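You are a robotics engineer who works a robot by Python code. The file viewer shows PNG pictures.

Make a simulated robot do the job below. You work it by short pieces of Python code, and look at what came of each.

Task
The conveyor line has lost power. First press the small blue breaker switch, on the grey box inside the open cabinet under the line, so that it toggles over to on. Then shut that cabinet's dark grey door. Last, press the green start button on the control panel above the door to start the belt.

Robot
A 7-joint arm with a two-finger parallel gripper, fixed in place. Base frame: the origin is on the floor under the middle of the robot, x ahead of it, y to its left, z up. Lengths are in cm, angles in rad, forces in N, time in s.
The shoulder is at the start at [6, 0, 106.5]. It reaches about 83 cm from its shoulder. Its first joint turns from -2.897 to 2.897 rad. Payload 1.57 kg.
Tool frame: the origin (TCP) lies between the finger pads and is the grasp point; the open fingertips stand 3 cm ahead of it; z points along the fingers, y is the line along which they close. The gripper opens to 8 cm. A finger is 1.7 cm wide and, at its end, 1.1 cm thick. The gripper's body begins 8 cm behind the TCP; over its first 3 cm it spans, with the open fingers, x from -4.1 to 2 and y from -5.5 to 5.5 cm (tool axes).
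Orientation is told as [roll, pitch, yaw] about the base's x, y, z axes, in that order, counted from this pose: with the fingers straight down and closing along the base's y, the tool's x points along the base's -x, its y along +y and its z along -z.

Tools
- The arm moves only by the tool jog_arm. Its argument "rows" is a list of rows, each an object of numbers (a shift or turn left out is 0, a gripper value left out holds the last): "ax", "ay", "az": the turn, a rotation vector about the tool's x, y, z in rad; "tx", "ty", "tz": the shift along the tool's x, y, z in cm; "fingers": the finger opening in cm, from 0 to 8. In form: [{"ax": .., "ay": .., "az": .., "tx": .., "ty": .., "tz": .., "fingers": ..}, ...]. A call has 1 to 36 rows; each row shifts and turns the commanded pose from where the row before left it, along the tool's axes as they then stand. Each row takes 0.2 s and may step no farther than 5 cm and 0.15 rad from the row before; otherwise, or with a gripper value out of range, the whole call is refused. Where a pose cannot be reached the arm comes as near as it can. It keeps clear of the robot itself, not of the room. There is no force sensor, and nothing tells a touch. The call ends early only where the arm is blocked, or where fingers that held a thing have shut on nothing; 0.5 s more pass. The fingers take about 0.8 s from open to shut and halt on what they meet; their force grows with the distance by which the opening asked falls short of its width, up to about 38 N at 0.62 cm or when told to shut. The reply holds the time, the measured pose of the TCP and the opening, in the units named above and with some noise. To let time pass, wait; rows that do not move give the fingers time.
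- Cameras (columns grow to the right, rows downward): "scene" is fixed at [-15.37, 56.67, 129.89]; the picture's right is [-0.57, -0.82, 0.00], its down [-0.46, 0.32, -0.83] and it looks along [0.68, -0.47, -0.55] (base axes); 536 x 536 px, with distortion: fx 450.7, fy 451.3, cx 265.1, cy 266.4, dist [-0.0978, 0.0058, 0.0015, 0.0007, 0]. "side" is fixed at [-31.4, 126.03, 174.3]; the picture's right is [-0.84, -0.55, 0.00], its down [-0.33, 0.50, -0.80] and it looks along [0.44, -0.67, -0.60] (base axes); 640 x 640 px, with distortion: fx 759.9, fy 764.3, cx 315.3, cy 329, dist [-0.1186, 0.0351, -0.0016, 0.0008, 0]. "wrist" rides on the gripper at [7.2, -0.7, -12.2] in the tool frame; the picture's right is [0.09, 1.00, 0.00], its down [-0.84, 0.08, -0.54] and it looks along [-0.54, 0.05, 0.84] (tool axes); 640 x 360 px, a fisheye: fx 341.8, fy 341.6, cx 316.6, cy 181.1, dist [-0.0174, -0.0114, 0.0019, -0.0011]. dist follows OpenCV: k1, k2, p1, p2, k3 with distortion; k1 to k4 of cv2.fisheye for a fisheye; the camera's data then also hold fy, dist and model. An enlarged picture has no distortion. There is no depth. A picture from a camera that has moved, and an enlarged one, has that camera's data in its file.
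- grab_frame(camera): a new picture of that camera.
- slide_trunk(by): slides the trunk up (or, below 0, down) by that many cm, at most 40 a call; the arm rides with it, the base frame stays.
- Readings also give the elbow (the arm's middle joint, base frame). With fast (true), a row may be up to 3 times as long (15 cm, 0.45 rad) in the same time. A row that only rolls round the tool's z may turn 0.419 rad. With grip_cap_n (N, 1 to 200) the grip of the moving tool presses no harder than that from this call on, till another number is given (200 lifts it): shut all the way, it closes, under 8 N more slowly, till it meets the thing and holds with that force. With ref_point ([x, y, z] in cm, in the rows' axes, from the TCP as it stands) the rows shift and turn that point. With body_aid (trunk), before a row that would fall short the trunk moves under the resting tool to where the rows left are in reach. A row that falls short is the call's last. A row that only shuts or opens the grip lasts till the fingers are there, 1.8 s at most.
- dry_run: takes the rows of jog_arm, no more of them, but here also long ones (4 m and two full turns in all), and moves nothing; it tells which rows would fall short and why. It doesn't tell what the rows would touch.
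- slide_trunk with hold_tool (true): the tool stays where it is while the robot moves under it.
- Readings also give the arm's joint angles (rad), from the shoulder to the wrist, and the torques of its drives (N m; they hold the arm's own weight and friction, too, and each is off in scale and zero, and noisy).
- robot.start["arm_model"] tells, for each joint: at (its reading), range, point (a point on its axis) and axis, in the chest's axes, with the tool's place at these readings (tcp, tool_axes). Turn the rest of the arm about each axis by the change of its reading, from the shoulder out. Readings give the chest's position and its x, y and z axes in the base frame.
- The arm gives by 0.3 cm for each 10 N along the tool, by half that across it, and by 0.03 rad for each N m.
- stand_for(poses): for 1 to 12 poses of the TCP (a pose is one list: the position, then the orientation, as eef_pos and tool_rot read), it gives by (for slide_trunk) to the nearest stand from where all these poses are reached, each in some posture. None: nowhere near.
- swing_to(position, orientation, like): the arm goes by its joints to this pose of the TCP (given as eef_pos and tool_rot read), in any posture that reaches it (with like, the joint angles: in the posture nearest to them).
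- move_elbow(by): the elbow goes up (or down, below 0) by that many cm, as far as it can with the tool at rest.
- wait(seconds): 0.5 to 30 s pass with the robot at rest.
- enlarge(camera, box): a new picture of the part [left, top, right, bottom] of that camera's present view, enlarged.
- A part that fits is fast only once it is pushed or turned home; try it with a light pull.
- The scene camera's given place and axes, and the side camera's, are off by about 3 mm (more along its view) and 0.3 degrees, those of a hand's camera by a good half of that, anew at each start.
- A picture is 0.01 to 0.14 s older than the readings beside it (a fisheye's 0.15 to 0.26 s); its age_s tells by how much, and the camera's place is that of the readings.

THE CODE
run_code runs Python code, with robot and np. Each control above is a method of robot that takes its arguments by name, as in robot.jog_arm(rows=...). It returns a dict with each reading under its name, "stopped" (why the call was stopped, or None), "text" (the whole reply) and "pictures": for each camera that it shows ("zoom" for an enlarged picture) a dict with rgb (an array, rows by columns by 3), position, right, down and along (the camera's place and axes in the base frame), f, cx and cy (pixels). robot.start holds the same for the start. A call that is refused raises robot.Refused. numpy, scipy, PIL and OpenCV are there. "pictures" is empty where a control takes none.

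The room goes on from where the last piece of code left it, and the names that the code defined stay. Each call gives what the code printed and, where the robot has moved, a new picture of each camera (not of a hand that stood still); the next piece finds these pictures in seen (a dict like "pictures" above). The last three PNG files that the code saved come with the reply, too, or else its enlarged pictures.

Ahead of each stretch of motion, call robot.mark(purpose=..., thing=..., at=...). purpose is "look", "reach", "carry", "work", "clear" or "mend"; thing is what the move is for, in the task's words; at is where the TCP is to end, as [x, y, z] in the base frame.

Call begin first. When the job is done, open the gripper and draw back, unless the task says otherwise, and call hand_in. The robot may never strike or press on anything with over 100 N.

Request:
begin()

```text
The code runs in /workdir/runs/start0.
clock: 0.0
eef_pos: [44.57, 12.99, 111.77]
tool_rot: [0.0, -0.001, 0.0]
gripper_width: 7.99
joint angles: [0.485, 2.009, -1.152, 1.431, 1.99, -2.011, 1.134]
joint torques: [-0.26, 10.18, 4.62, -2.11, -0.16, 0.07, -0.1]
elbow: [31.12, -10.04, 120.17]
trunk travel left (down, up): [-44.0, 55.0]
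chest position: [-0.06, 0.02, 106.49]
chest axes: [[1.0, 0.0, 0.0], [0.0, 1.0, 0.0], [0.0, 0.0, 1.0]]
at 0 s; pictures: scene, wrist, side
```

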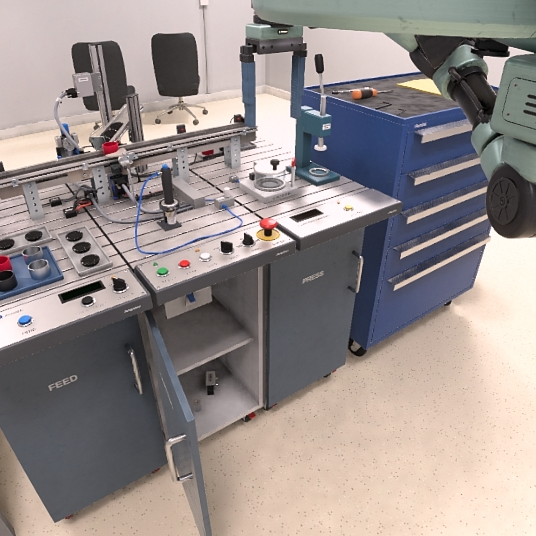

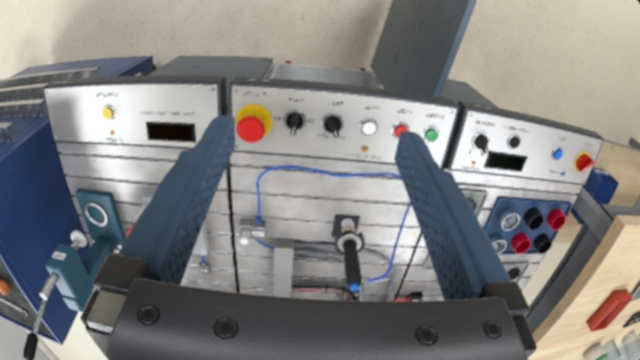

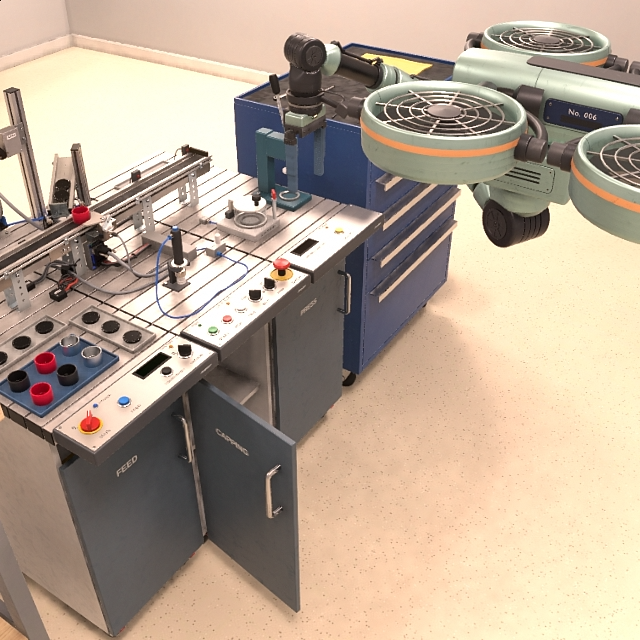

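```python
import json
print(robot.start.keys())
print(robot.start['text'])
print(json.dumps(robot.start['arm_model'],default=lambda o:o.tolist()))
for k,v in robot.start['pictures'].items():
    print(k,{a:b for a,b in v.items() if a!='rgb'})
z1=robot.enlarge(camera='scene',box=[130,250,290,410])
z2=robot.enlarge(camera='scene',box=[140,200,300,320])
z3=robot.enlarge(camera='side',box=[170,250,330,410])
for z in (z1,z2,z3):
    print(z['text']); print({a:b for a,b in z['pictures']['zoom'].items() if a!='rgb'})
```

```text
dict_keys(['stopped', 'text', 'clock', 'eef_pos', 'tool_rot', 'gripper_width', 'joint angles', 'joint torques', 'elbow', 'trunk travel left (down, up)', 'chest position', 'chest axes', 'pictures', 'arm_model'])
clock: 0.0
eef_pos: [44.57, 12.99, 111.77]
tool_rot: [0.0, -0.001, 0.0]
gripper_width: 7.99
joint angles: [0.485, 2.009, -1.152, 1.431, 1.99, -2.011, 1.134]
joint torques: [-0.26, 10.18, 4.62, -2.11, -0.16, 0.07, -0.1]
elbow: [31.12, -10.04, 120.17]
trunk travel left (down, up): [-44.0, 55.0]
chest position: [-0.06, 0.02, 106.49]
chest axes: [[1.0, 0.0, 0.0], [0.0, 1.0, 0.0], [0.0, 0.0, 1.0]]
{"at": [0.48503, 2.00835, -1.15104, 1.43047, 1.98915, -2.0101, 1.13411], "range": [[-2.86234, 2.86234], [-1.15192, 2.16421], [-2.56563, 2.56563], [0.03491, 2.56563], [-2.86234, 2.86234], [-2.00713, 2.00713], [-3.00197, 3.00197]], "point": [[6.0, 0.0, 9.0], [6.0, 0.0, 0.0], [13.21, -3.8, 3.81], [30.86, -9.98, 13.83], [36.82, -3.75, 19.02], [44.62, 12.99, 27.69], [44.62, 12.99, 20.69]], "axis": [[0.0, 0.0, -1.0], [-0.4662, -0.8847, 0.0], [0.8013, -0.4223, 0.4238], [-0.5324, -0.1801, 0.8271], [0.3824, 0.8206, 0.4248], [0.9064, -0.4225, 0.0003], [0.0, -0.0006, -1.0]], "slides": [false, false, false, false, false, false, false], "tcp": [44.62, 12.98, 5.19], "tool_axes":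 [[-1.0, -0.0004, 0.0], [-0.0004, 1.0, -0.0006], [0.0, -0.0006, -1.0]]}
scene {'position': array([-15.37,  56.67, 129.89]), 'right': array([-0.5707, -0.8212,  0.    ]), 'down': array([-0.4556,  0.3166, -0.832 ]), 'along': array([ 0.6832, -0.4748, -0.5548]), 'f': 450.7, 'cx': 265.1, 'cy': 266.4, 'fy': 451.3, 'dist': array([-0.0978,  0.0058,  0.0015,  0.0007,  0.    ]), 'model': 'radial', 'age_s': 0.053}
wrist {'position': array([ 37.46,  12.24, 123.99]), 'right': array([-9.330e-02,  9.956e-01,  1.000e-04]), 'down': array([0.8369, 0.0784, 0.5418]), 'along': array([ 0.5394,  0.0506, -0.8405]), 'f': 341.8, 'cx': 316.6, 'cy': 181.1, 'fy': 341.6, 'dist': array([-0.0174, -0.0114,  0.0019, -0.0011]), 'model': 'fisheye', 'age_s': 0.193}
side {'position': array([-31.4 , 126.03, 174.3 ]), 'right': array([-0.8371, -0.547 ,  0.    ]), 'down': array([-0.3269,  0.5002, -0.8018]), 'along': array([ 0.4386, -0.6712, -0.5976]), 'f': 759.9, 'cx': 315.3, 'cy': 329.0, 'fy': 764.3, 'dist': array([-0.1186,  0.0351, -0.0016,  0.0008,  0.    ]), 'model': 'radial', 'age_s': 0.06}
3.29 times; it has an f, cx and cy of its own
{'position': array([-15.37,  56.67, 129.89]), 'right': array([-0.5707, -0.8212,  0.    ]), 'down': array([-0.4556,  0.3166, -0.832 ]), 'along': array([ 0.6832, -0.4748, -0.5548]), 'f': 1483.8, 'cx': 453.4, 'cy': 54.8, 'age_s': 0.053}
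3.32 times; it has an f, cx and cy of its own
{'position': array([-15.37,  56.67, 129.89]), 'right': array([-0.5707, -0.8212,  0.    ]), 'down': array([-0.4556,  0.3166, -0.832 ]), 'along': array([ 0.6832, -0.4748, -0.5548]), 'f': 1496.0, 'cx': 419.6, 'cy': 289.8, 'age_s': 0.053}
3.98 times; it has an f, cx and cy of its own
{'position': array([-31.4 , 126.03, 174.3 ]), 'right': array([-0.8371, -0.547 ,  0.    ]), 'down': array([-0.3269,  0.5002, -0.8018]), 'along': array([ 0.4386, -0.6712, -0.5976]), 'f': 3020.8, 'cx': 581.4, 'cy': 315.5, 'age_s': 0.06}
at 0 s; pictures: 002_zoom.png, 003_zoom.png, 004_zoom.png
```

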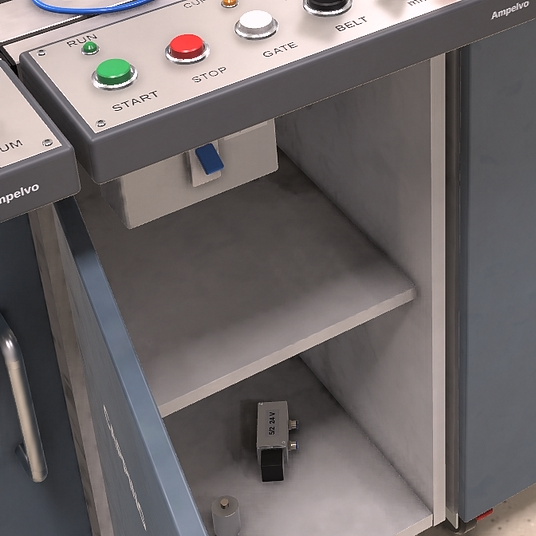

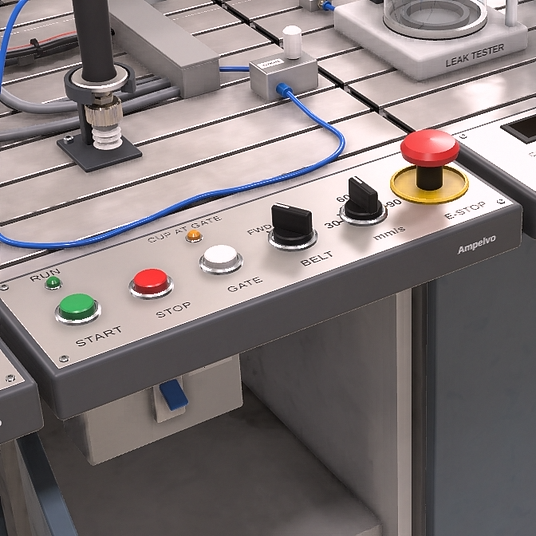

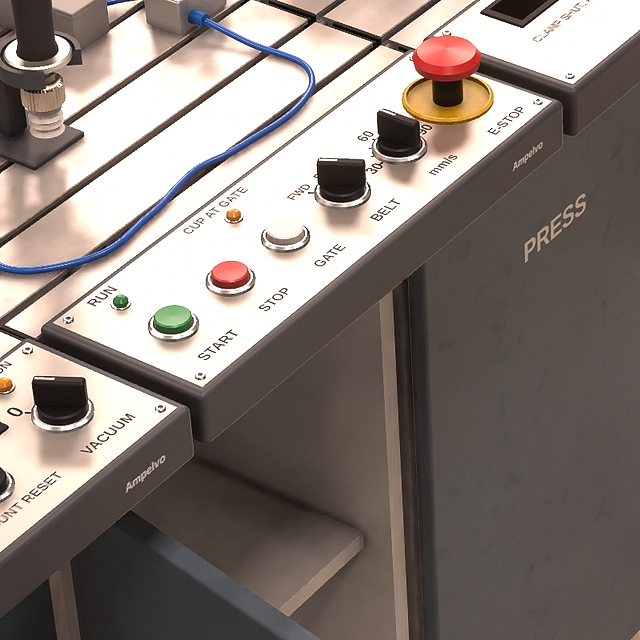

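```python
z4=robot.enlarge(camera='scene',box=[160,275,220,335])
z5=robot.enlarge(camera='scene',box=[90,296,330,536])
z6=robot.enlarge(camera='side',box=[120,360,380,620])
for z in (z4,z5,z6):
    print(z['text']); print({a:b for a,b in z['pictures']['zoom'].items() if a!='rgb'})
```

```text
8.83 times; it has an f, cx and cy of its own
{'position': array([-15.37,  56.67, 129.89]), 'right': array([-0.5707, -0.8212,  0.    ]), 'down': array([-0.4556,  0.3166, -0.832 ]), 'along': array([ 0.6832, -0.4748, -0.5548]), 'f': 3979.2, 'cx': 934.8, 'cy': -74.5, 'age_s': 0.053}
2.11 times; it has an f, cx and cy of its own
{'position': array([-15.37,  56.67, 129.89]), 'right': array([-0.5707, -0.8212,  0.    ]), 'down': array([-0.4556,  0.3166, -0.832 ]), 'along': array([ 0.6832, -0.4748, -0.5548]), 'f': 951.2, 'cx': 392.1, 'cy': -62.7, 'age_s': 0.053}
2.40 times; it has an f, cx and cy of its own
{'position': array([-31.4 , 126.03, 174.3 ]), 'right': array([-0.8371, -0.547 ,  0.    ]), 'down': array([-0.3269,  0.5002, -0.8018]), 'along': array([ 0.4386, -0.6712, -0.5976]), 'f': 1824.6, 'cx': 481.8, 'cy': -74.3, 'age_s': 0.06}
at 0 s; pictures: 005_zoom.png, 006_zoom.png, 007_zoom.png
```

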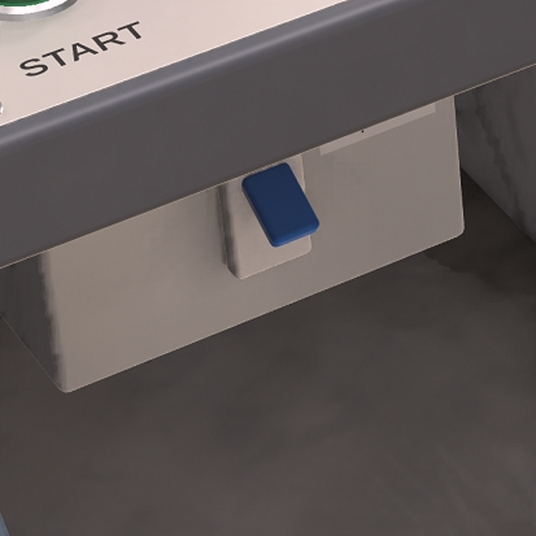

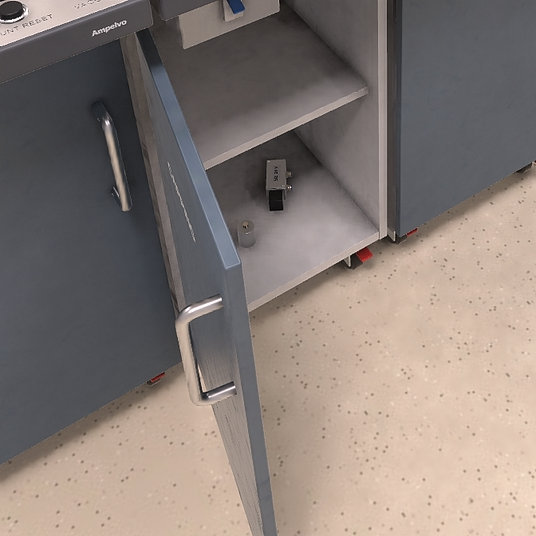

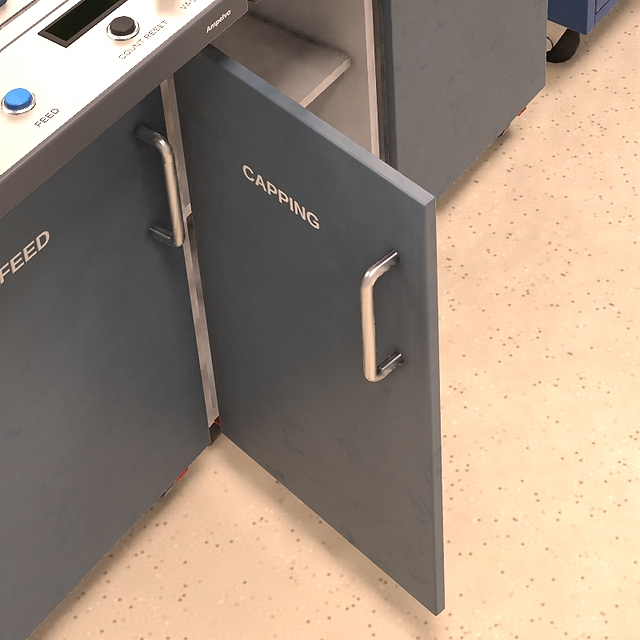

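```python
import cv2
from scipy.spatial.transform import Rotation as Rot
np.set_printoptions(precision=3,suppress=True,linewidth=150)
def P(z): return z['pictures']['zoom']
def ray(c,u,v):
    K=np.array([[c['f'],0,c['cx']],[0,c.get('fy',c['f']),c['cy']],[0,0,1.]])
    p=np.array([[[u,v]]],float)
    if c.get('model')=='fisheye': x,y=cv2.fisheye.undistortPoints(p,K,np.array(c['dist'],float))[0,0]
    elif 'dist' in c: x,y=cv2.undistortPoints(p,K,np.array(c['dist'],float))[0,0]
    else: x,y=(u-c['cx'])/c['f'],(v-c['cy'])/c['f']
    d=np.array(c['right'])*x+np.array(c['down'])*y+np.array(c['along'])
    return np.array(c['position'],float),d/np.linalg.norm(d)
def proj(c,X):
    X=np.atleast_2d(np.array(X,float))-c['position']
    Xc=np.stack([X@c['right'],X@c['down'],X@c['along']],1)
    K=np.array([[c['f'],0,c['cx']],[0,c.get('fy',c['f']),c['cy']],[0,0,1.]])
    if c.get('model')=='fisheye': return cv2.fisheye.projectPoints(Xc[None],np.zeros(3),np.zeros(3),K,np.array(c['dist'],float))[0][0]
    return cv2.projectPoints(Xc,np.zeros(3),np.zeros(3),K,np.array(c.get('dist',np.zeros(5)),float))[0][:,0]
def tri(*obs):
    A=np.zeros((3,3));b=np.zeros(3);rs=[]
    for c,u,v in obs:
        o,d=ray(c,u,v);M=np.eye(3)-np.outer(d,d);A+=M;b+=M@o;rs.append((o,M))
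    X=np.linalg.solve(A,b)
    return X,[round(float(np.linalg.norm(M@(X-o))),2) for o,M in rs]
def onplane(c,u,v,ax,val):
    o,d=ray(c,u,v);return o+d*(val-o[ax])/d[ax]
Z1,Z2,Z3,Z4,Z5,Z6=[P(z) for z in (z1,z2,z3,z4,z5,z6)]
W0=robot.start['pictures']['wrist'];S0=robot.start['pictures']['scene'];D0=robot.start['pictures']['side']
print('green',tri((Z2,77,304),(Z3,173,316)),tri((Z2,77,304),(Z3,173,316),(W0,432,135)))
print('red',tri((Z2,150,278),(Z3,230,272)))
print('white',tri((Z2,220,255),(Z3,285,230)),tri((Z2,220,255),(Z3,285,230),(W0,369,128)))
print('estop',tri((Z2,431,143),(Z3,446,53)))
print('screw FL',tri((Z2,64,358),(Z3,200,376)))
print('screw FR',tri((Z2,501,202),(Z3,538,101)))
print('screw BL',tri((Z2,4,287),(Z3,69,319)))
print('panel FL bottom',tri((Z2,62,419),(Z3,206,443)))
print('panel FR bottom',tri((Z2,521,246),(Z3,563,143)))
print('shelf corner top',tri((Z1,415,288),(Z3,362,535)))
print('door top outer corner',tri((Z5,225,268),(Z6,425,207)))
print('door top inner corner',tri((Z5,241,263),(Z6,435,198)))
print('handle top base',tri((Z5,219,302),(Z6,394,258)))
print('handle bot base',tri((Z5,233,388),(Z6,398,359)))
print('feed handle top base',tri((Z5,99,110),(Z6,140,132)))
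```

```text
green (array([55.609, 31.857, 80.312]), [0.22, 0.22]) (array([56.254, 31.352, 79.706]), [0.36, 0.25, 0.16])
red (array([55.546, 27.168, 80.375]), [0.26, 0.26])
white (array([55.504, 22.443, 80.334]), [0.25, 0.25]) (array([56.348, 21.691, 79.569]), [0.4, 0.31, 0.17])
estop (array([56.271,  6.049, 82.812]), [0.24, 0.24])
screw FL (array([51.823, 34.415, 79.682]), [0.27, 0.27])
screw FR (array([51.528,  3.698, 79.862]), [0.17, 0.17])
screw BL (array([60.519, 34.48 , 79.789]), [0.25, 0.25])
panel FL bottom (array([51.004, 35.366, 76.271]), [0.27, 0.27])
panel FR bottom (array([50.52 ,  2.636, 76.653]), [0.1, 0.1])
shelf corner top (array([66.12 ,  4.128, 40.29 ]), [0.3, 0.3])
door top outer corner (array([30.132, 40.609, 67.863]), [0.36, 0.36])
door top inner corner (array([29.973, 39.339, 67.809]), [0.28, 0.28])
handle top base (array([33.671, 40.321, 59.448]), [0.27, 0.27])
handle bot base (array([33.804, 40.253, 46.351]), [0.32, 0.32])
feed handle top base (array([62.101, 40.306, 59.272]), [0.14, 0.14])
at 0 s; pictures: none, as the robot has not moved
```

```python
w1=robot.enlarge(camera='wrist',box=[340,70,470,180])
w2=robot.enlarge(camera='wrist',box=[215,50,345,170])
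w3=robot.enlarge(camera='wrist',box=[340,0,500,120])
W1,W2,W3=[P(z) for z in (w1,w2,w3)]
for z in (W1,W2,W3):
    print({a:b for a,b in z.items() if a!='rgb'},z['rgb'].shape)
```

```text
{'position': array([ 37.46,  12.24, 123.99]), 'right': array([-0.093,  0.996,  0.   ]), 'down': array([0.837, 0.078, 0.542]), 'along': array([ 0.539,  0.051, -0.841]), 'f': 1464.7, 'cx': -100.3, 'cy': 590.1, 'age_s': 0.193} (640, 640, 3)
{'position': array([ 37.46,  12.24, 123.99]), 'right': array([-0.093,  0.996,  0.   ]), 'down': array([0.837, 0.078, 0.542]), 'along': array([ 0.539,  0.051, -0.841]), 'f': 1550.3, 'cx': 503.4, 'cy': 670.3, 'age_s': 0.193} (640, 640, 3)
{'position': array([ 37.46,  12.24, 123.99]), 'right': array([-0.093,  0.996,  0.   ]), 'down': array([0.837, 0.078, 0.542]), 'along': array([ 0.539,  0.051, -0.841]), 'f': 1043.3, 'cx': -72.4, 'cy': 766.4, 'age_s': 0.193} (640, 640, 3)
at 0 s; pictures: 008_zoom.png, 009_zoom.png, 010_zoom.png
```

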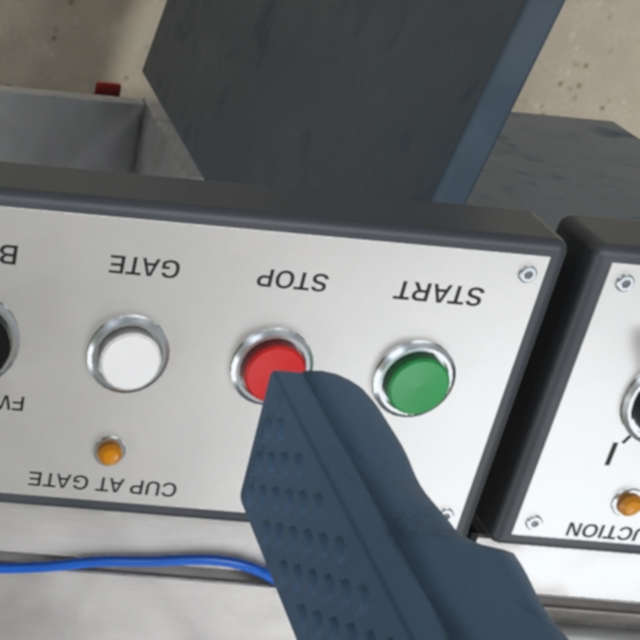

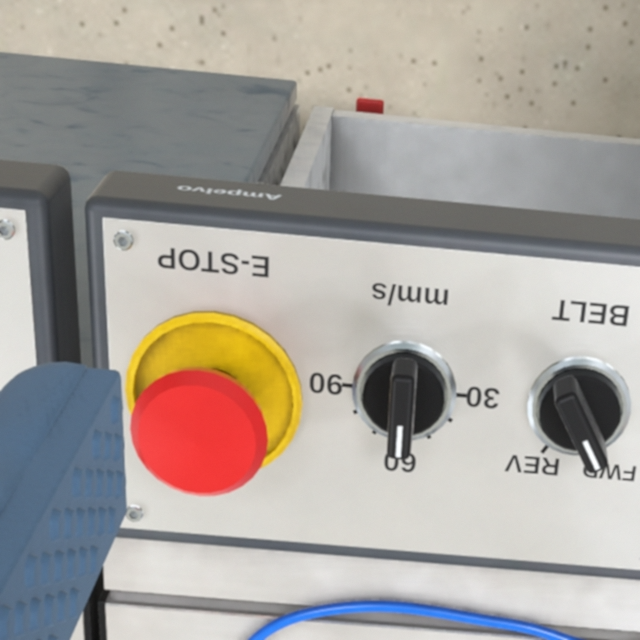

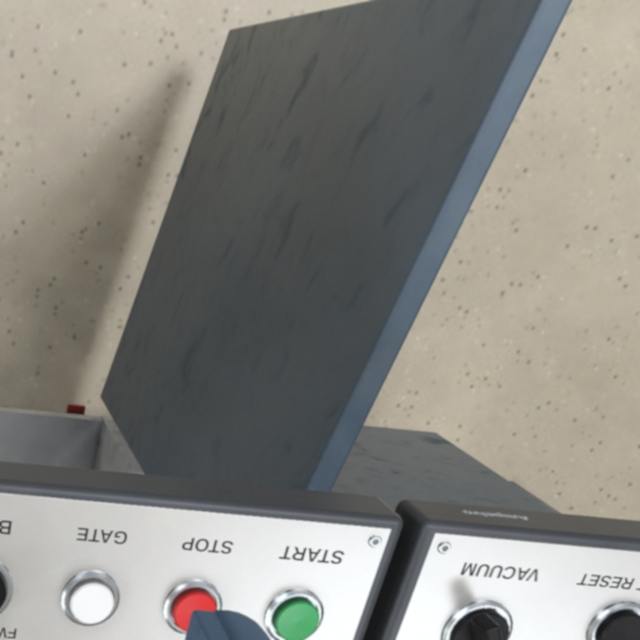

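```python
from scipy.optimize import least_squares
def camname(c):
    p=np.array(c['position'])
    if np.linalg.norm(p-S0['position'])<.01: return 'scene'
    if np.linalg.norm(p-D0['position'])<.01: return 'side'
    return 'wrist'
def corr(c,d):
    # d: 3 shift, 3 rot in camera axes
    A=np.stack([c['right'],c['down'],c['along']],1)
    A2=A@Rot.from_rotvec(d[3:]).as_matrix()
    e=dict(c);e['position']=np.array(c['position'])+A@d[:3];e['right'],e['down'],e['along']=A2.T
    return e
OBS={
'green':[(Z2,77,304),(Z3,173,316),(W1,417,385)],
'white':[(Z2,220,255),(Z3,285,230),(W1,129,363)],
'estop':[(Z2,431,143),(Z3,446,52),(W2,198,434)],
'sFL':[(Z2,64,358),(Z3,200,376),(W1,528,274)],
'sFR':[(Z2,501,202),(Z3,538,101),(W2,123,240)],
'sBL':[(Z2,4,287),(Z3,69,319),(W1,447,514)],
'orange':[(Z2,194,235),(Z3,233,214),(W1,110,454)],
'feedFR':[(Z2,10,378),(Z3,160,408),(W1,625,283)],
'doorTO':[(Z5,225,268),(Z6,425,207)],
'doorTI':[(Z5,241,263),(Z6,435,198)],
'hT':[(Z5,219,302),(Z6,394,258)],
'hB':[(Z5,233,388),(Z6,398,359)],
'doorBI':[(Z6,444,608),(W3,231,31)],
'shelf':[(Z1,415,288),(Z3,362,535)],
'cabBR':[(Z5,380,233),(W2,332,110)],
'pressdoorBL':[(Z5,400,237),(W2,296,80)],
}
def bundle(OBS):
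    names=list(OBS);X0=np.array([tri(*OBS[n])[0] for n in names])
    cams=['scene','side','wrist']
    sig={'scene':np.array([.3,.3,.5,.005,.005,.005]),'side':np.array([.3,.3,.5,.005,.005,.005]),'wrist':np.array([.17,.17,.25,.003,.003,.003])}
    def res(p):
        D={c:p[6*i:6*i+6] for i,c in enumerate(cams)};X=p[18:].reshape(-1,3);r=[]
        for n,x in zip(names,X):
            for c,u,v in OBS[n]:
                r+=list((proj(corr(c,D[camname(c)]),x)[0]-[u,v])/1.5)
        for c in cams: r+=list(D[c]/sig[c])
        return np.array(r)
    s=least_squares(res,np.r_[np.zeros(18),X0.ravel()])
    D={c:s.x[6*i:6*i+6] for i,c in enumerate(cams)}
    C=np.sqrt(np.diag(np.linalg.inv(s.jac.T@s.jac)))[18:].reshape(-1,3)
    X=dict(zip(names,s.x[18:].reshape(-1,3)))
    print('cost',s.cost,D)
    for n,c in zip(names,C): print(n,X[n],c)
    return D,X
DD,XX=bundle(OBS)
def C(c): return corr(c,DD[camname(c)])
```

```text
cost 2.9915601453005225 {'scene': array([ 0.131,  0.099,  0.028, -0.001,  0.002, -0.002]), 'side': array([-0.088, -0.077, -0.015,  0.001, -0.   ,  0.002]), 'wrist': array([ 0.021,  0.01 , -0.005, -0.001,  0.001, -0.   ])}
green [56.303 31.223 79.73 ] [0.259 0.21  0.336]
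white [56.413 21.615 79.641] [0.266 0.206 0.356]
estop [56.939  5.189 82.313] [0.295 0.233 0.402]
sFL [52.406 33.88  79.177] [0.248 0.21  0.329]
sFR [52.454  2.531 79.08 ] [0.277 0.246 0.415]
sBL [61.248 33.891 79.228] [0.275 0.216 0.34 ]
orange [59.951 21.637 79.34 ] [0.281 0.209 0.362]
feedFR [52.415 37.089 79.164] [0.248 0.213 0.326]
doorTO [30.467 40.175 67.385] [0.335 0.298 0.491]
doorTI [30.296 38.904 67.336] [0.339 0.304 0.498]
hT [34.003 39.888 58.939] [0.359 0.317 0.547]
hB [34.116 39.811 45.798] [0.384 0.35  0.647]
doorBI [30.255 39.016  9.558] [0.348 0.326 0.744]
shelf [67.078  3.021 39.163] [0.587 0.558 0.818]
cabBR [64.564  2.751 10.707] [0.523 0.412 1.131]
pressdoorBL [63.072  0.037  9.378] [0.518 0.43  1.154]
at 0 s; pictures: none, as the robot has not moved
```

```python
c=C(Z4)
for x in (66,68,70,72,75,78,80,85,90):
    print(x,'BL',onplane(c,65,392,0,x),'BR',onplane(c,464,235,0,x),'sw',onplane(c,281,205,0,x-1.5))
print(onplane(c,65,392,2,39.2),onplane(c,464,235,2,39.2))
print('door inner bottom hinge',onplane(C(W3),102,397,2,9.5), onplane(C(W1),143,70,2,9.5))
print('door top inner',onplane(C(W3),307,488,2,67.4),onplane(C(W3),541,0,2,67.4),'outer',onplane(C(W3),332,490,2,67.4),onplane(C(W3),571,0,2,67.4))
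print('cab BL inner',onplane(C(W1),144,100,2,10.7))
print('door top scene',onplane(C(Z1),53,203,2,67.4),onplane(C(Z1),75,197,2,67.4))
print('panel front bottom',tri((C(Z2),62,419),(C(Z3),206,443)),tri((C(Z2),521,246),(C(Z3),563,143),(C(W2),112,172)))
print('feed handle', tri((C(Z5),99,110),(C(Z6),140,132)),tri((C(Z5),126,207),(C(Z6),178,243)))
print('door handle', tri((C(Z5),182,320),(C(Z6),367,280)),tri((C(Z5),196,400),(C(Z6),371,377)))
z7=robot.enlarge(camera='side',box=[340,0,640,300])
z8=robot.enlarge(camera='side',box=[240,20,420,200])
z9=robot.enlarge(camera='scene',box=[210,0,350,140])
```

```text
66 BL [66.    28.481 59.103] BR [66.    16.124 59.002] sw [64.5   22.261 63.74 ]
68 BL [68.    27.791 57.368] BR [68.    15.131 57.264] sw [66.5   21.403 62.088]
70 BL [70.    27.101 55.632] BR [70.    14.138 55.527] sw [68.5   20.545 60.436]
72 BL [72.    26.411 53.897] BR [72.    13.145 53.789] sw [70.5   19.686 58.784]
75 BL [75.    25.377 51.294] BR [75.    11.655 51.182] sw [73.5   18.399 56.307]
78 BL [78.    24.342 48.691] BR [78.    10.165 48.575] sw [76.5   17.111 53.829]
80 BL [80.    23.652 46.956] BR [80.     9.172 46.838] sw [78.5   16.253 52.177]
85 BL [85.    21.928 42.617] BR [85.     6.689 42.493] sw [83.5   14.107 48.047]
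90 BL [90.    20.203 38.279] BR [90.     4.207 38.149] sw [88.5   11.962 43.917]
[88.939 20.569 39.2  ] [88.79   4.808 39.2  ]
door inner bottom hinge [62.747 33.342  9.5  ] [62.65  33.205  9.5  ]
door top inner [53.698 34.822 67.4  ] [31.524 38.73  67.4  ] outer [53.678 36.228 67.4  ] [31.4   40.039 67.4  ]
cab BL inner [64.55  33.465 10.7  ]
door top scene [61.675 34.8   67.4  ] [61.44  33.364 67.4  ]
panel front bottom (array([51.588, 34.828, 75.729]), [0.01, 0.01]) (array([51.391,  1.539, 75.882]), [0.1, 0.09, 0.06])
feed handle (array([62.72 , 39.798, 58.636]), [0.17, 0.17]) (array([59.695, 39.99 , 46.151]), [0.02, 0.02])
door handle (array([34.409, 43.145, 58.823]), [0.13, 0.13]) (array([34.566, 43.254, 46.532]), [0.01, 0.01])
at 0 s; pictures: 011_zoom.png, 012_zoom.png, 013_zoom.png
```

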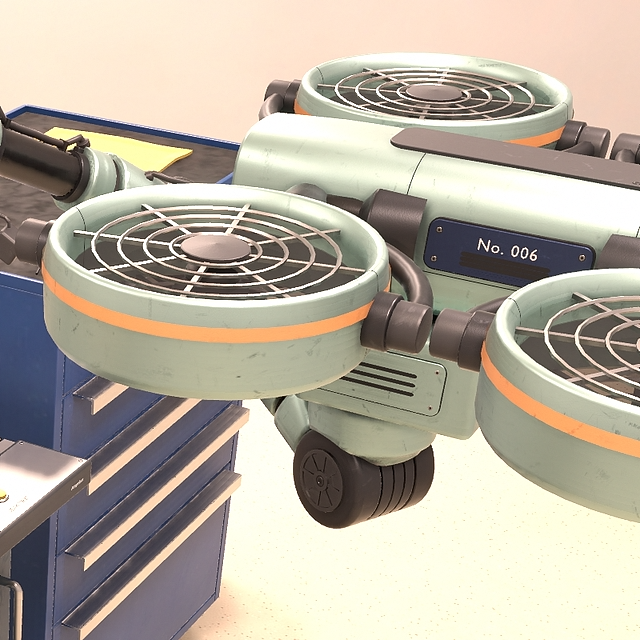

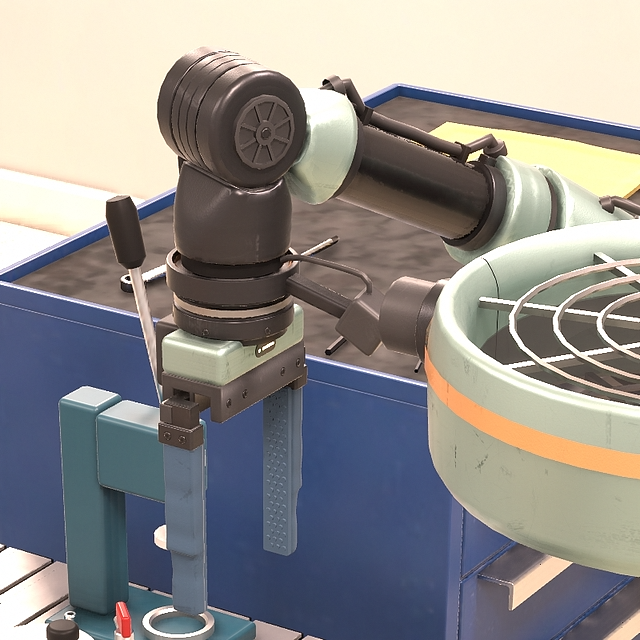

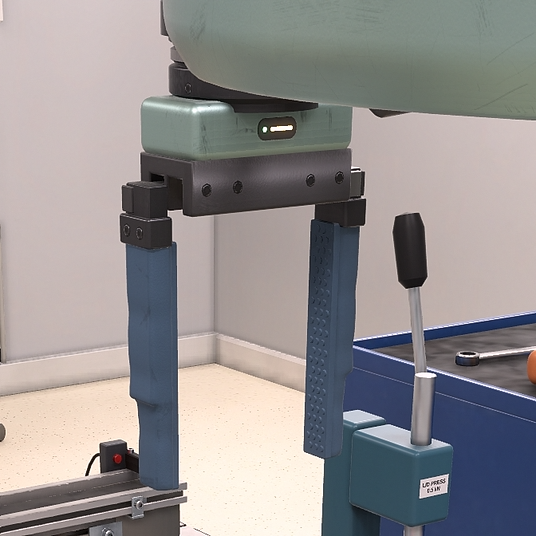

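```python
z10=robot.enlarge(camera='scene',box=[140,245,200,295])
z11=robot.enlarge(camera='scene',box=[232,70,312,135])
z12=robot.enlarge(camera='side',box=[0,100,240,340])
```

```text
at 0 s; pictures: 014_zoom.png, 015_zoom.png, 016_zoom.png
```

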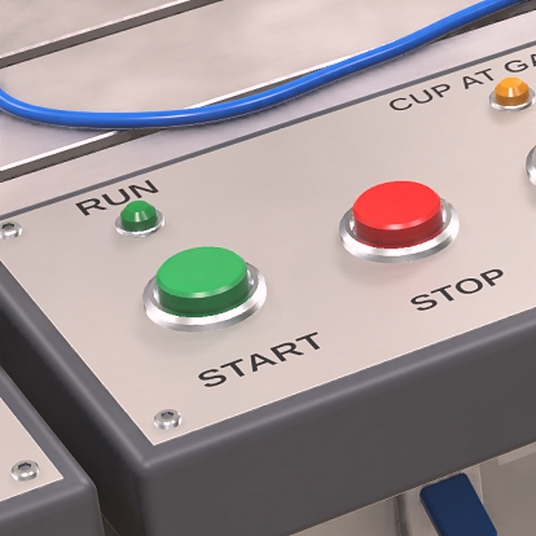

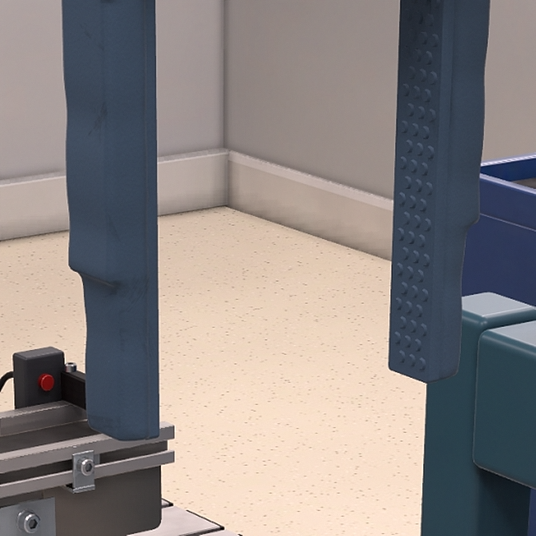

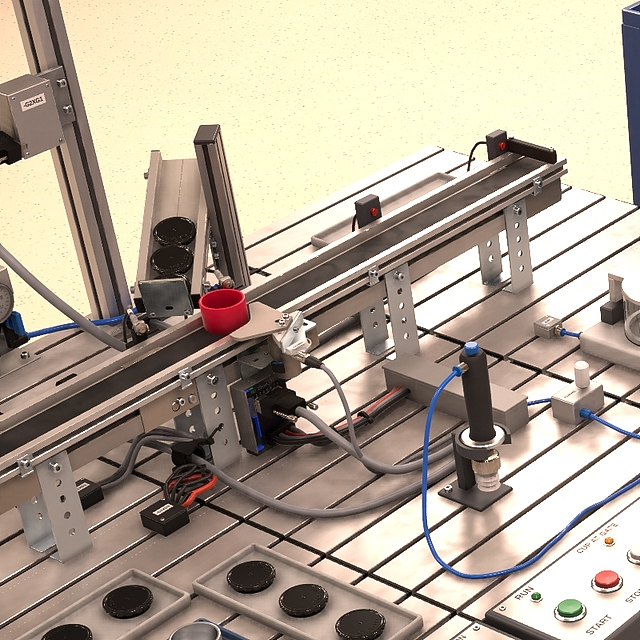

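```python
Z10,Z11,Z12=[P(z) for z in (z10,z11,z12)]
from scipy.spatial.transform import Slerp
from scipy.interpolate import PchipInterpolator, CubicSpline
R0=np.diag([-1.,1,-1])
def Rof(rpy): return Rot.from_euler('xyz',rpy).as_matrix()@R0
def rpyof(R): return Rot.from_matrix(R@R0.T).as_euler('xyz')
AM=robot.start['arm_model']
def fk(q,chest):
    T=np.eye(4);pts=[]
    for i in range(7):
        p=np.array(AM['point'][i]);a=np.array(AM['axis'][i]);a=a/np.linalg.norm(a)
        pts.append(T[:3,:3]@p+T[:3,3])
        M=np.eye(4);M[:3,:3]=Rot.from_rotvec(a*(q[i]-AM['at'][i])).as_matrix();M[:3,3]=p-M[:3,:3]@p
        T=T@M
    return T[:3,:3]@np.array(AM['tcp'])+T[:3,3]+chest, T[:3,:3]@np.array(AM['tool_axes']).T, np.array(pts)+chest
def pose(r): return np.array(r['eef_pos'],float),Rof(r['tool_rot'])
def Rdir(down_deg,yaw_deg,roll_deg=0):
    # fingers pointing down_deg below horizontal, heading yaw_deg; camera underneath at roll 0
    return Rof([0,-np.radians(90-down_deg),np.radians(yaw_deg)])@Rot.from_euler('z',roll_deg,degrees=True).as_matrix()
def torows(p,R,poses,fingers=None):
    rows=[]
    for i,(p2,R2) in enumerate(poses):
        t=R.T@(p2-p);a=Rot.from_matrix(R.T@R2).as_rotvec()
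        r=dict(zip(['tx','ty','tz','ax','ay','az'],[float(v) for v in np.r_[t,a]]))
        if fingers is not None: r['fingers']=float(fingers if np.isscalar(fingers) else fingers[i])
        rows.append(r);p,R=p2,R2
    return rows
def ease(n,a=.25):
    t=(np.arange(n)+.5)/n;v=np.minimum(1,np.minimum(t,1-t)/a);s=np.cumsum(v);return s/s[-1]
def line(p,R,p2,R2,n,a=.25):
    sl=Slerp([0,1],Rot.from_matrix([R,R2]))
    return [(p+(np.array(p2)-p)*s,sl(min(s,1)).as_matrix()) for s in ease(n,a)]
def stat(rows):
    print(len(rows),'rows; max step',max(np.linalg.norm([r['tx'],r['ty'],r['tz']]) for r in rows),max(np.linalg.norm([r['ax'],r['ay'],r['az']]) for r in rows))
p0,Rs=pose(robot.start)
print(fk(robot.start['joint angles'],np.array(robot.start['chest position'])))
for tgt,dn in (((42,18,84),10),((44,18,84),15),((44,18,88),10),((44,18,80),20)):
    rows=torows(p0,Rs,line(p0,Rs,tgt,Rdir(dn,0),14),0);stat(rows)
    d=robot.dry_run(rows=rows);print(tgt,dn,d)
def pl(p,R): return [float(v) for v in np.r_[p,rpyof(R)]]
print(robot.stand_for(poses=[pl((72,18,56),Rdir(10,0))]))
print(robot.stand_for(poses=[pl((72,18,56),Rdir(10,0)),pl((56,31,82.5),Rdir(80,20)),pl((38,42,65),Rdir(60,-40)),pl((60,12,62),Rdir(20,0))]))
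print(robot.stand_for(poses=[pl((85,12,44),Rdir(15,0))]))
print(robot.stand_for(poses=[pl((78,16,52),Rdir(10,0))]))
```

```text
(array([ 44.531,  12.984, 111.668]), array([[-1.   , -0.001, -0.001],
       [-0.001,  1.   , -0.002],
       [ 0.001, -0.002, -1.   ]]), array([[  5.94 ,   0.02 , 115.49 ],
       [  5.94 ,   0.02 , 106.49 ],
       [ 13.148,  -3.779, 110.305],
       [ 30.794,  -9.955, 120.335],
       [ 36.752,  -3.717, 125.518],
       [ 44.549,  13.035, 134.167],
       [ 44.543,  13.022, 127.167]]))
14 rows; max step 2.680347310634313 0.13198437582659797
(42, 18, 84) 10 {'stopped': None, 'text': 'every row is in reach', 'every row is in reach': '', 'pictures': {}}
14 rows; max step 2.6698440784461694 0.12372944017527347
(44, 18, 84) 15 {'stopped': None, 'text': 'every row is in reach', 'every row is in reach': '', 'pictures': {}}
14 rows; max step 2.298547239449204 0.13198437582659797
(44, 18, 88) 10 {'stopped': None, 'text': 'every row is in reach', 'every row is in reach': '', 'pictures': {}}
14 rows; max step 3.042886095287996 0.11547450452394903
(44, 18, 80) 20 {'stopped': None, 'text': 'every row is in reach', 'every row is in reach': '', 'pictures': {}}
{'stopped': None, 'text': 'by: -40.0', 'by': -40.0, 'pictures': {}}
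{'stopped': None, 'text': 'by: None', 'by': None, 'pictures': {}}
{'stopped': None, 'text': 'by: None', 'by': None, 'pictures': {}}
{'stopped': None, 'text': 'by: -40.0', 'by': -40.0, 'pictures': {}}
at 0 s; pictures: scene, wrist, side
```

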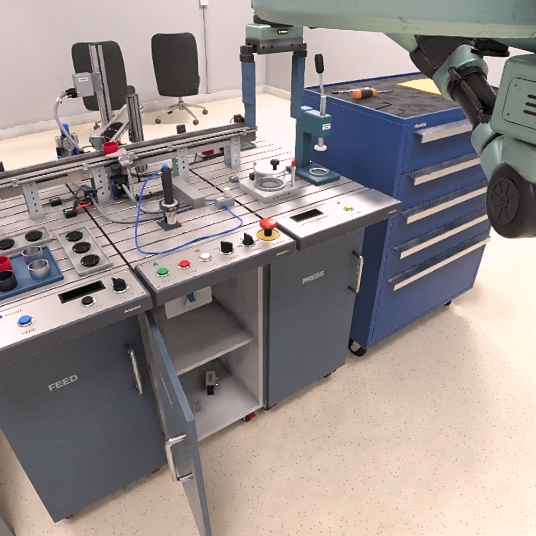

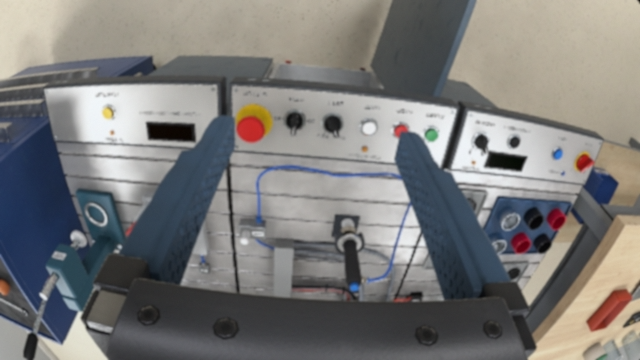

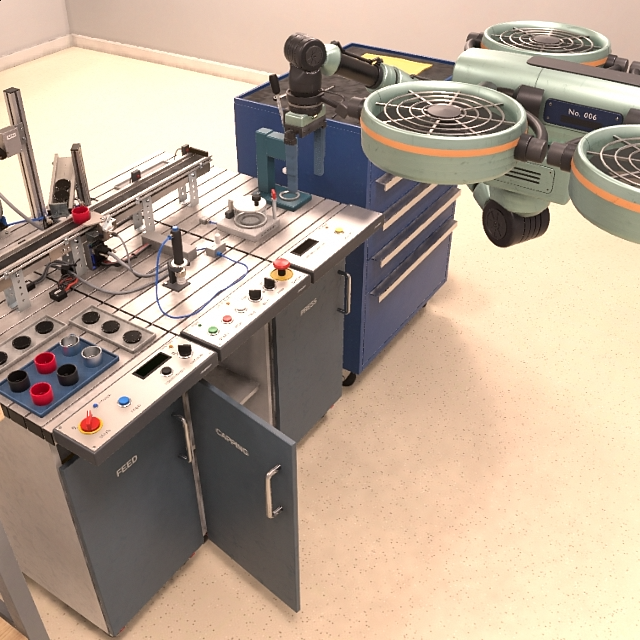

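```python
for nm,p,R in (('sw',(72,18,56),Rdir(10,0)),('sw20',(72,18,56),Rdir(20,0)),('sw+10',(72,18,66),Rdir(10,0)),('sw+20',(72,18,76),Rdir(10,0)),('sw+30',(72,18,86),Rdir(10,0)),('btn',(56,31,82.5),Rdir(80,20)),('btn70',(56,31,82.5),Rdir(70,20)),('btn90',(56,31,82.5),Rdir(90,0)),('d0',(38,42,65),Rdir(60,-40)),('d1',(60,12,62),Rdir(20,0))):
    w=np.array(p)-22.5*R[:,2]
    print(nm,robot.stand_for(poses=[pl(p,R)])['text'],w,[round(float(np.linalg.norm(w-[6,0,106.5+b])),1) for b in (0,-10,-20,-25,-30,-40)])
# rotor outline
for u,v in ((363,118),(525,128),(440,82)):
    print([onplane(C(D0),u,v,2,z) for z in (130,135,140)])
```

```text
sw by: -40.0 [49.842 18.    59.907] [66.5, 59.9, 54.3, 52.1, 50.2, 47.8]
sw20 by: -40.0 [50.857 18.    63.695] [64.6, 58.4, 53.4, 51.5, 50.0, 48.4]
sw+10 by: -30.0 [49.842 18.    69.907] [59.9, 54.3, 50.2, 48.8, 47.8, 47.5]
sw+20 by: -20.0 [49.842 18.    79.907] [54.3, 50.2, 47.8, 47.4, 47.5, 49.3]
sw+30 by: -10.0 [49.842 18.    89.907] [50.2, 47.8, 47.5, 48.1, 49.3, 52.9]
btn by: 0.0 [ 52.329  29.664 104.658] [55.0, 55.6, 57.9, 59.7, 61.8, 67.0]
btn70 by: 0.0 [ 48.769  28.368 103.643] [51.4, 51.8, 54.1, 55.9, 58.1, 63.4]
btn90 by: None [ 56.  31. 105.] [58.8, 59.4, 61.7, 63.4, 65.4, 70.3]
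d0 by: -20.0 [29.382 49.231 84.486] [58.8, 55.8, 54.5, 54.6, 55.1, 57.4]
d1 by: -10.0 [38.857 12.    69.695] [50.8, 44.1, 38.8, 36.9, 35.6, 35.1]
[array([ 25.356,  25.541, 130.   ]), array([ 18.971,  36.867, 135.   ]), array([ 12.586,  48.193, 140.   ])]
[array([  2.462,  14.927, 130.   ]), array([ -1.343,  27.449, 135.   ]), array([ -5.149,  39.971, 140.   ])]
[array([ 22.697,   2.918, 130.   ]), array([ 16.612,  16.793, 135.   ]), array([ 10.526,  30.669, 140.   ])]
at 0 s; pictures: scene, wrist, side
```

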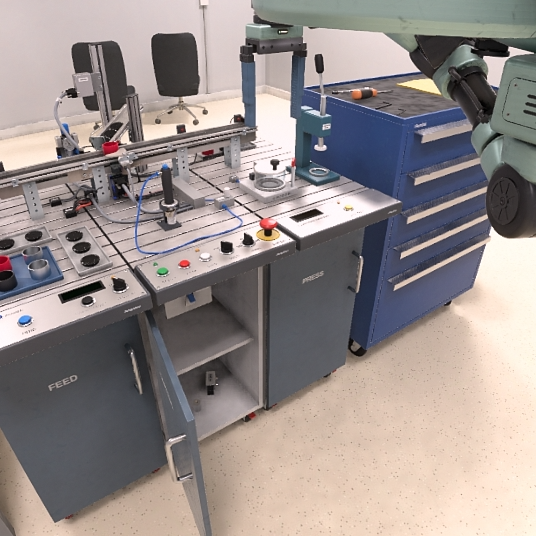

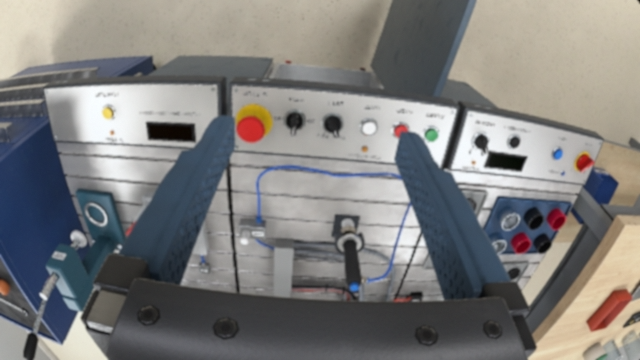

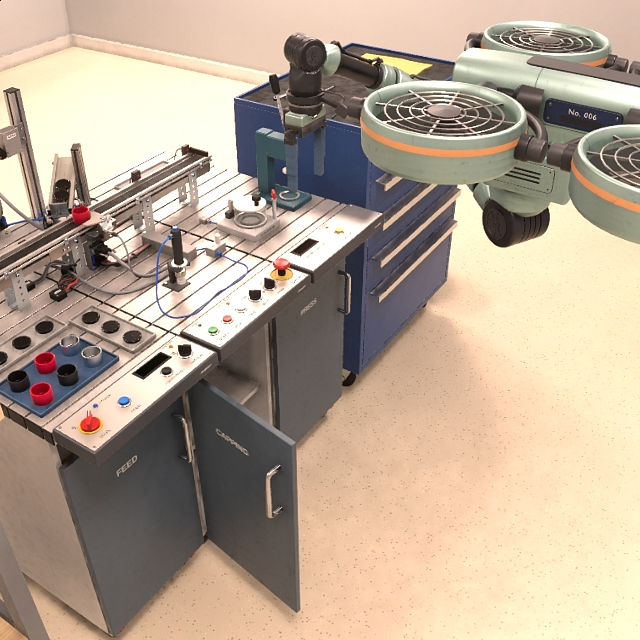

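```python
for b in (20,25,30,35,40):
    for dn in (5,15):
        R=Rdir(dn,0)
        A=np.array([43,18,58+b]);B=np.array([73,18,55.5+b])
        ps=line(p0,Rs,A,R,14)+line(A,R,B,R,10)
        rows=torows(p0,Rs,ps,0)
        print(b,dn,robot.dry_run(rows=rows)['text'])
```

```text
20 5 would fall short: row 12, 13, 14 (row 12: joint 3, 6 at its end (1 is at the shoulder); short by 0.3 cm and 0.017 rad; another posture of the arm reaches the last pose; with body_aid the robot looks for a place from which the rows are in reach)
20 15 every row is in reach
25 5 would fall short: row 13, 14 (row 13: joint 3, 6 at its end (1 is at the shoulder); short by 0.8 cm and 0.035 rad; another posture of the arm reaches the last pose; with body_aid the robot looks for a place from which the rows are in reach)
25 15 every row is in reach
30 5 every row is in reach
30 15 every row is in reach
35 5 every row is in reach
35 15 every row is in reach
40 5 every row is in reach
40 15 every row is in reach
at 0 s; pictures: scene, wrist, side
```

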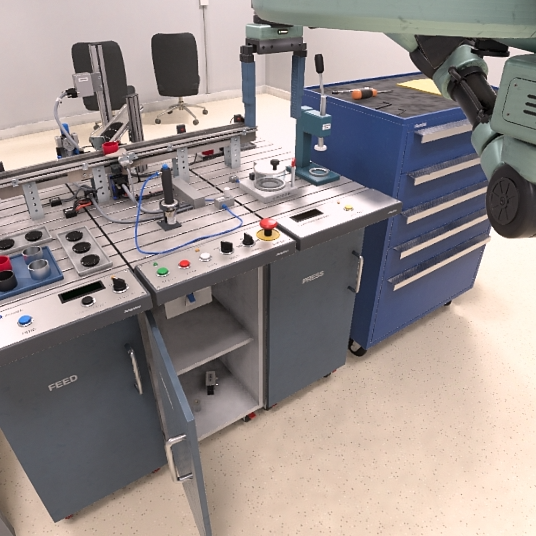

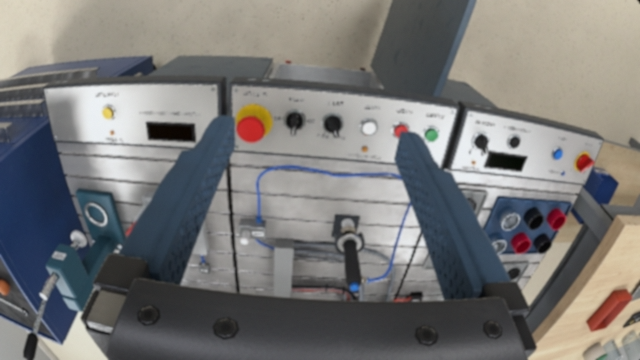

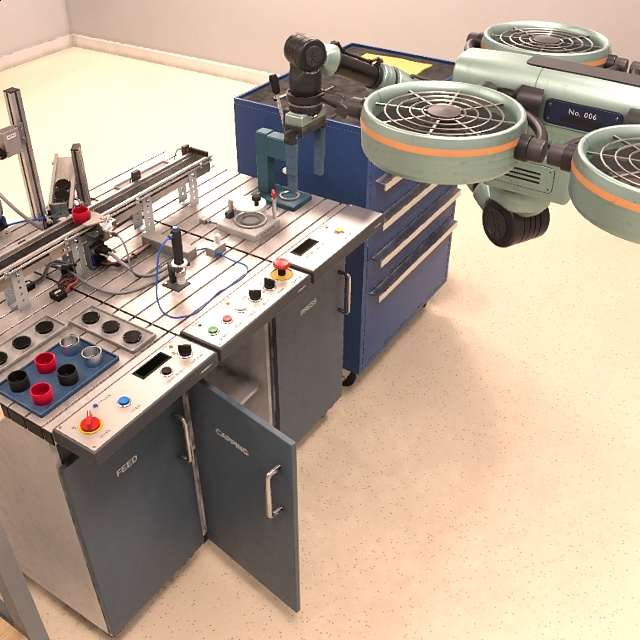

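```python
H=np.array([63.0,34.6])
def doorpt(th,r,z,off=0):
    t=np.radians(th);return np.r_[H+r*np.array([-np.sin(t),-np.cos(t)])+off*np.array([-np.cos(t),np.sin(t)]),z]
TIP=np.array([[sx*.85,sy*1.1,3.] for sx in(-1,1) for sy in(-1,1)])
def doorpose(th,r,z,gap,dn,yw):
    R=Rdir(dn,yw);t=np.radians(th);n=np.array([-np.cos(t),np.sin(t),0])
    lead=-((TIP-[0,0,3])@R.T@n).min()
    return doorpt(th,r,z,gap+lead)-3*R[:,2],R
for b in (25,30,35):
  for dn0,yw0 in ((55,-35),(45,-30)):
    o=np.array([0,0,b]);R=Rdir(15,0)
    ps=[(np.array([44,18,61.]),R),(np.array([72,18,56.]),R),(np.array([50,19,61.]),R),(np.array([42,28,73.]),Rdir(35,-15)),(np.array([39,44,73.]),Rdir(dn0,yw0)),doorpose(100,22,62,3,dn0,yw0)]
    for th in range(100,-1,-10):
        ps.append(doorpose(th,22,62,0,20+(dn0-20)*th/100,yw0*th/100))
    ps+=[(np.array([44,16,68.]),Rdir(35,5))]
    print(b,dn0,yw0,robot.dry_run(rows=torows(p0,Rs,[(p+o,R) for p,R in ps],0))['text'])
    ps+=[(np.array([44,26,86.]),Rdir(60,15)),(np.array([55,31,86.]),Rdir(70,20)),(np.array([55,31,82.]),Rdir(70,20))]
    print('   +button',robot.dry_run(rows=torows(p0,Rs,[(p+o,R) for p,R in ps],0))['text'])
```

```text
25 55 -35 every row is in reach
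   +button every row is in reach
25 45 -30 every row is in reach
   +button every row is in reach
30 55 -35 every row is in reach
   +button would fall short: row 19, 20 (row 19: the arm would meet the robot's body; short by 10.4 cm and 0.244 rad; another posture of the arm reaches the last pose; with body_aid the robot looks for a place from which the rows are in reach)
30 45 -30 every row is in reach
   +button would fall short: row 19, 20 (row 19: the arm would meet the robot's body; short by 10.4 cm and 0.244 rad; another posture of the arm reaches the last pose; with body_aid the robot looks for a place from which the rows are in reach)
35 55 -35 would fall short: row 4, 5, 6 (row 4: the arm would meet the robot's body; short by 2.2 cm and 0.052 rad; another posture of the arm reaches the last pose; with body_aid the robot looks for a place from which the rows are in reach)
   +button would fall short: row 4, 5, 6, 19, 20, 21 (row 4: the arm would meet the robot's body; short by 2.2 cm and 0.052 rad; another posture of the arm reaches the last pose; with body_aid the robot looks for a place from which the rows are in reach)
35 45 -30 would fall short: row 4, 5, 6 (row 4: the arm would meet the robot's body; short by 2.2 cm and 0.052 rad; another posture of the arm reaches the last pose; with body_aid the robot looks for a place from which the rows are in reach)
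   +button would fall short: row 4, 5, 6, 19, 20, 21 (row 4: the arm would meet the robot's body; short by 2.2 cm and 0.052 rad; another posture of the arm reaches the last pose; with body_aid the robot looks for a place from which the rows are in reach)
at 0 s; pictures: scene, wrist, side
```

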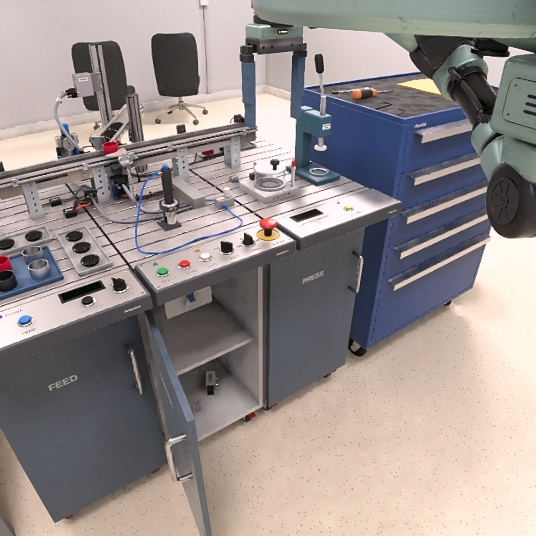

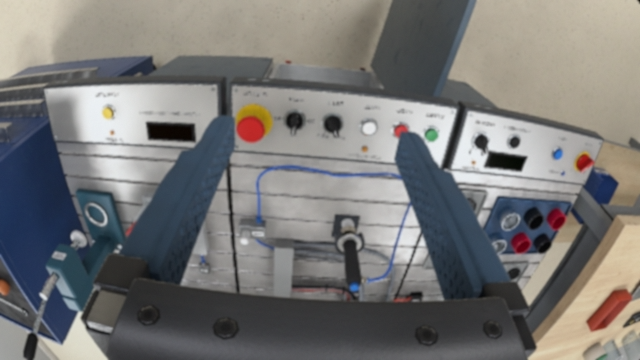

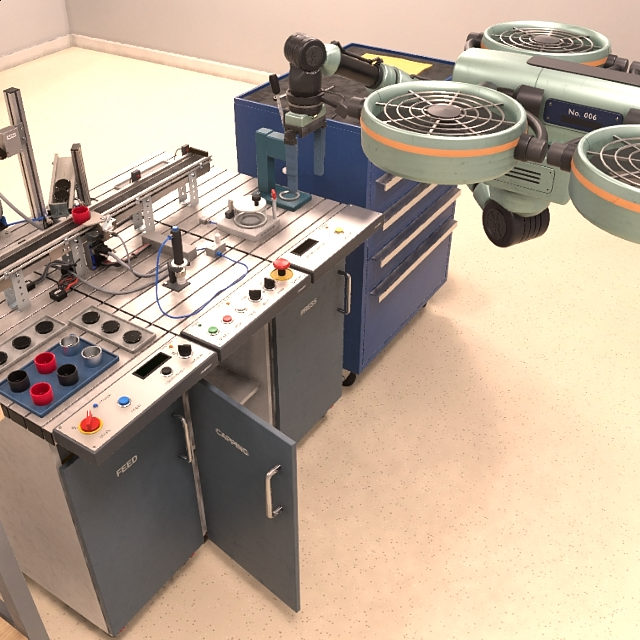

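```python
robot.mark(purpose='reach',thing='blue breaker switch',at=[44,18,61])
R15=Rdir(15,0)
rows=torows(p0,Rs,line(p0,Rs,(44,18,86),R15,13),0);stat(rows)
d=robot.dry_run(rows=rows);print(d['text'])
assert 'every row' in d['text']
r=robot.jog_arm(rows=rows);print(r['text'])
p,R=pose(r)
assert r['stopped'] is None and np.linalg.norm(p-[44,18,86])<1
r=robot.slide_trunk(by=-25);print(r['text'])
print(fk(r['joint angles'],np.array(r['chest position'])))
```

```text
13 rows; max step 2.687895646368373 0.13388945044838388
every row is in reach
clock: 3.1
eef_pos: [43.94, 18.08, 85.99]
tool_rot: [-0.003, -1.308, 0.008]
gripper_width: 0.0
joint angles: [0.176, 1.703, -2.241, 2.361, 0.211, -1.963, 2.347]
joint torques: [0.21, 9.86, 4.15, -0.66, -0.61, -0.72, -0.23]
elbow: [36.14, -2.89, 108.79]
joints allow a turn about the tool's z of: [2.094, -5.76]
trunk travel left (down, up): [-44.0, 55.0]
chest position: [-0.06, 0.02, 106.5]
chest axes: [[1.0, 0.0, 0.0], [0.0, 1.0, 0.0], [0.0, 0.0, 1.0]]
clock: 6.8
eef_pos: [44.05, 18.08, 61.15]
tool_rot: [-0.007, -1.306, 0.01]
gripper_width: 0.0
joint angles: [0.178, 1.703, -2.238, 2.363, 0.213, -1.962, 2.346]
joint torques: [-0.56, 8.5, 3.62, -0.5, -0.8, -0.72, -0.12]
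elbow: [35.81, -3.02, 83.73]
trunk travel left (down, up): [-19.0, 80.0]
chest position: [-0.04, -0.06, 81.6]
chest axes: [[1.0, 0.0, 0.0], [0.0, 1.0, 0.0], [0.0, 0.0, 1.0]]
(array([43.931, 18.04 , 60.997]), array([[-0.263, -0.004,  0.965],
       [-0.002,  1.   ,  0.003],
       [-0.965, -0.001, -0.263]]), array([[ 5.96 , -0.06 , 90.6  ],
       [ 5.96 , -0.06 , 81.6  ],
       [14.738, -1.639, 82.784],
       [35.888, -3.026, 83.7  ],
       [33.253,  4.548, 77.621],
       [22.224, 17.966, 66.917],
       [28.977, 17.99 , 65.073]]))
at 7 s; pictures: scene, wrist, side
```

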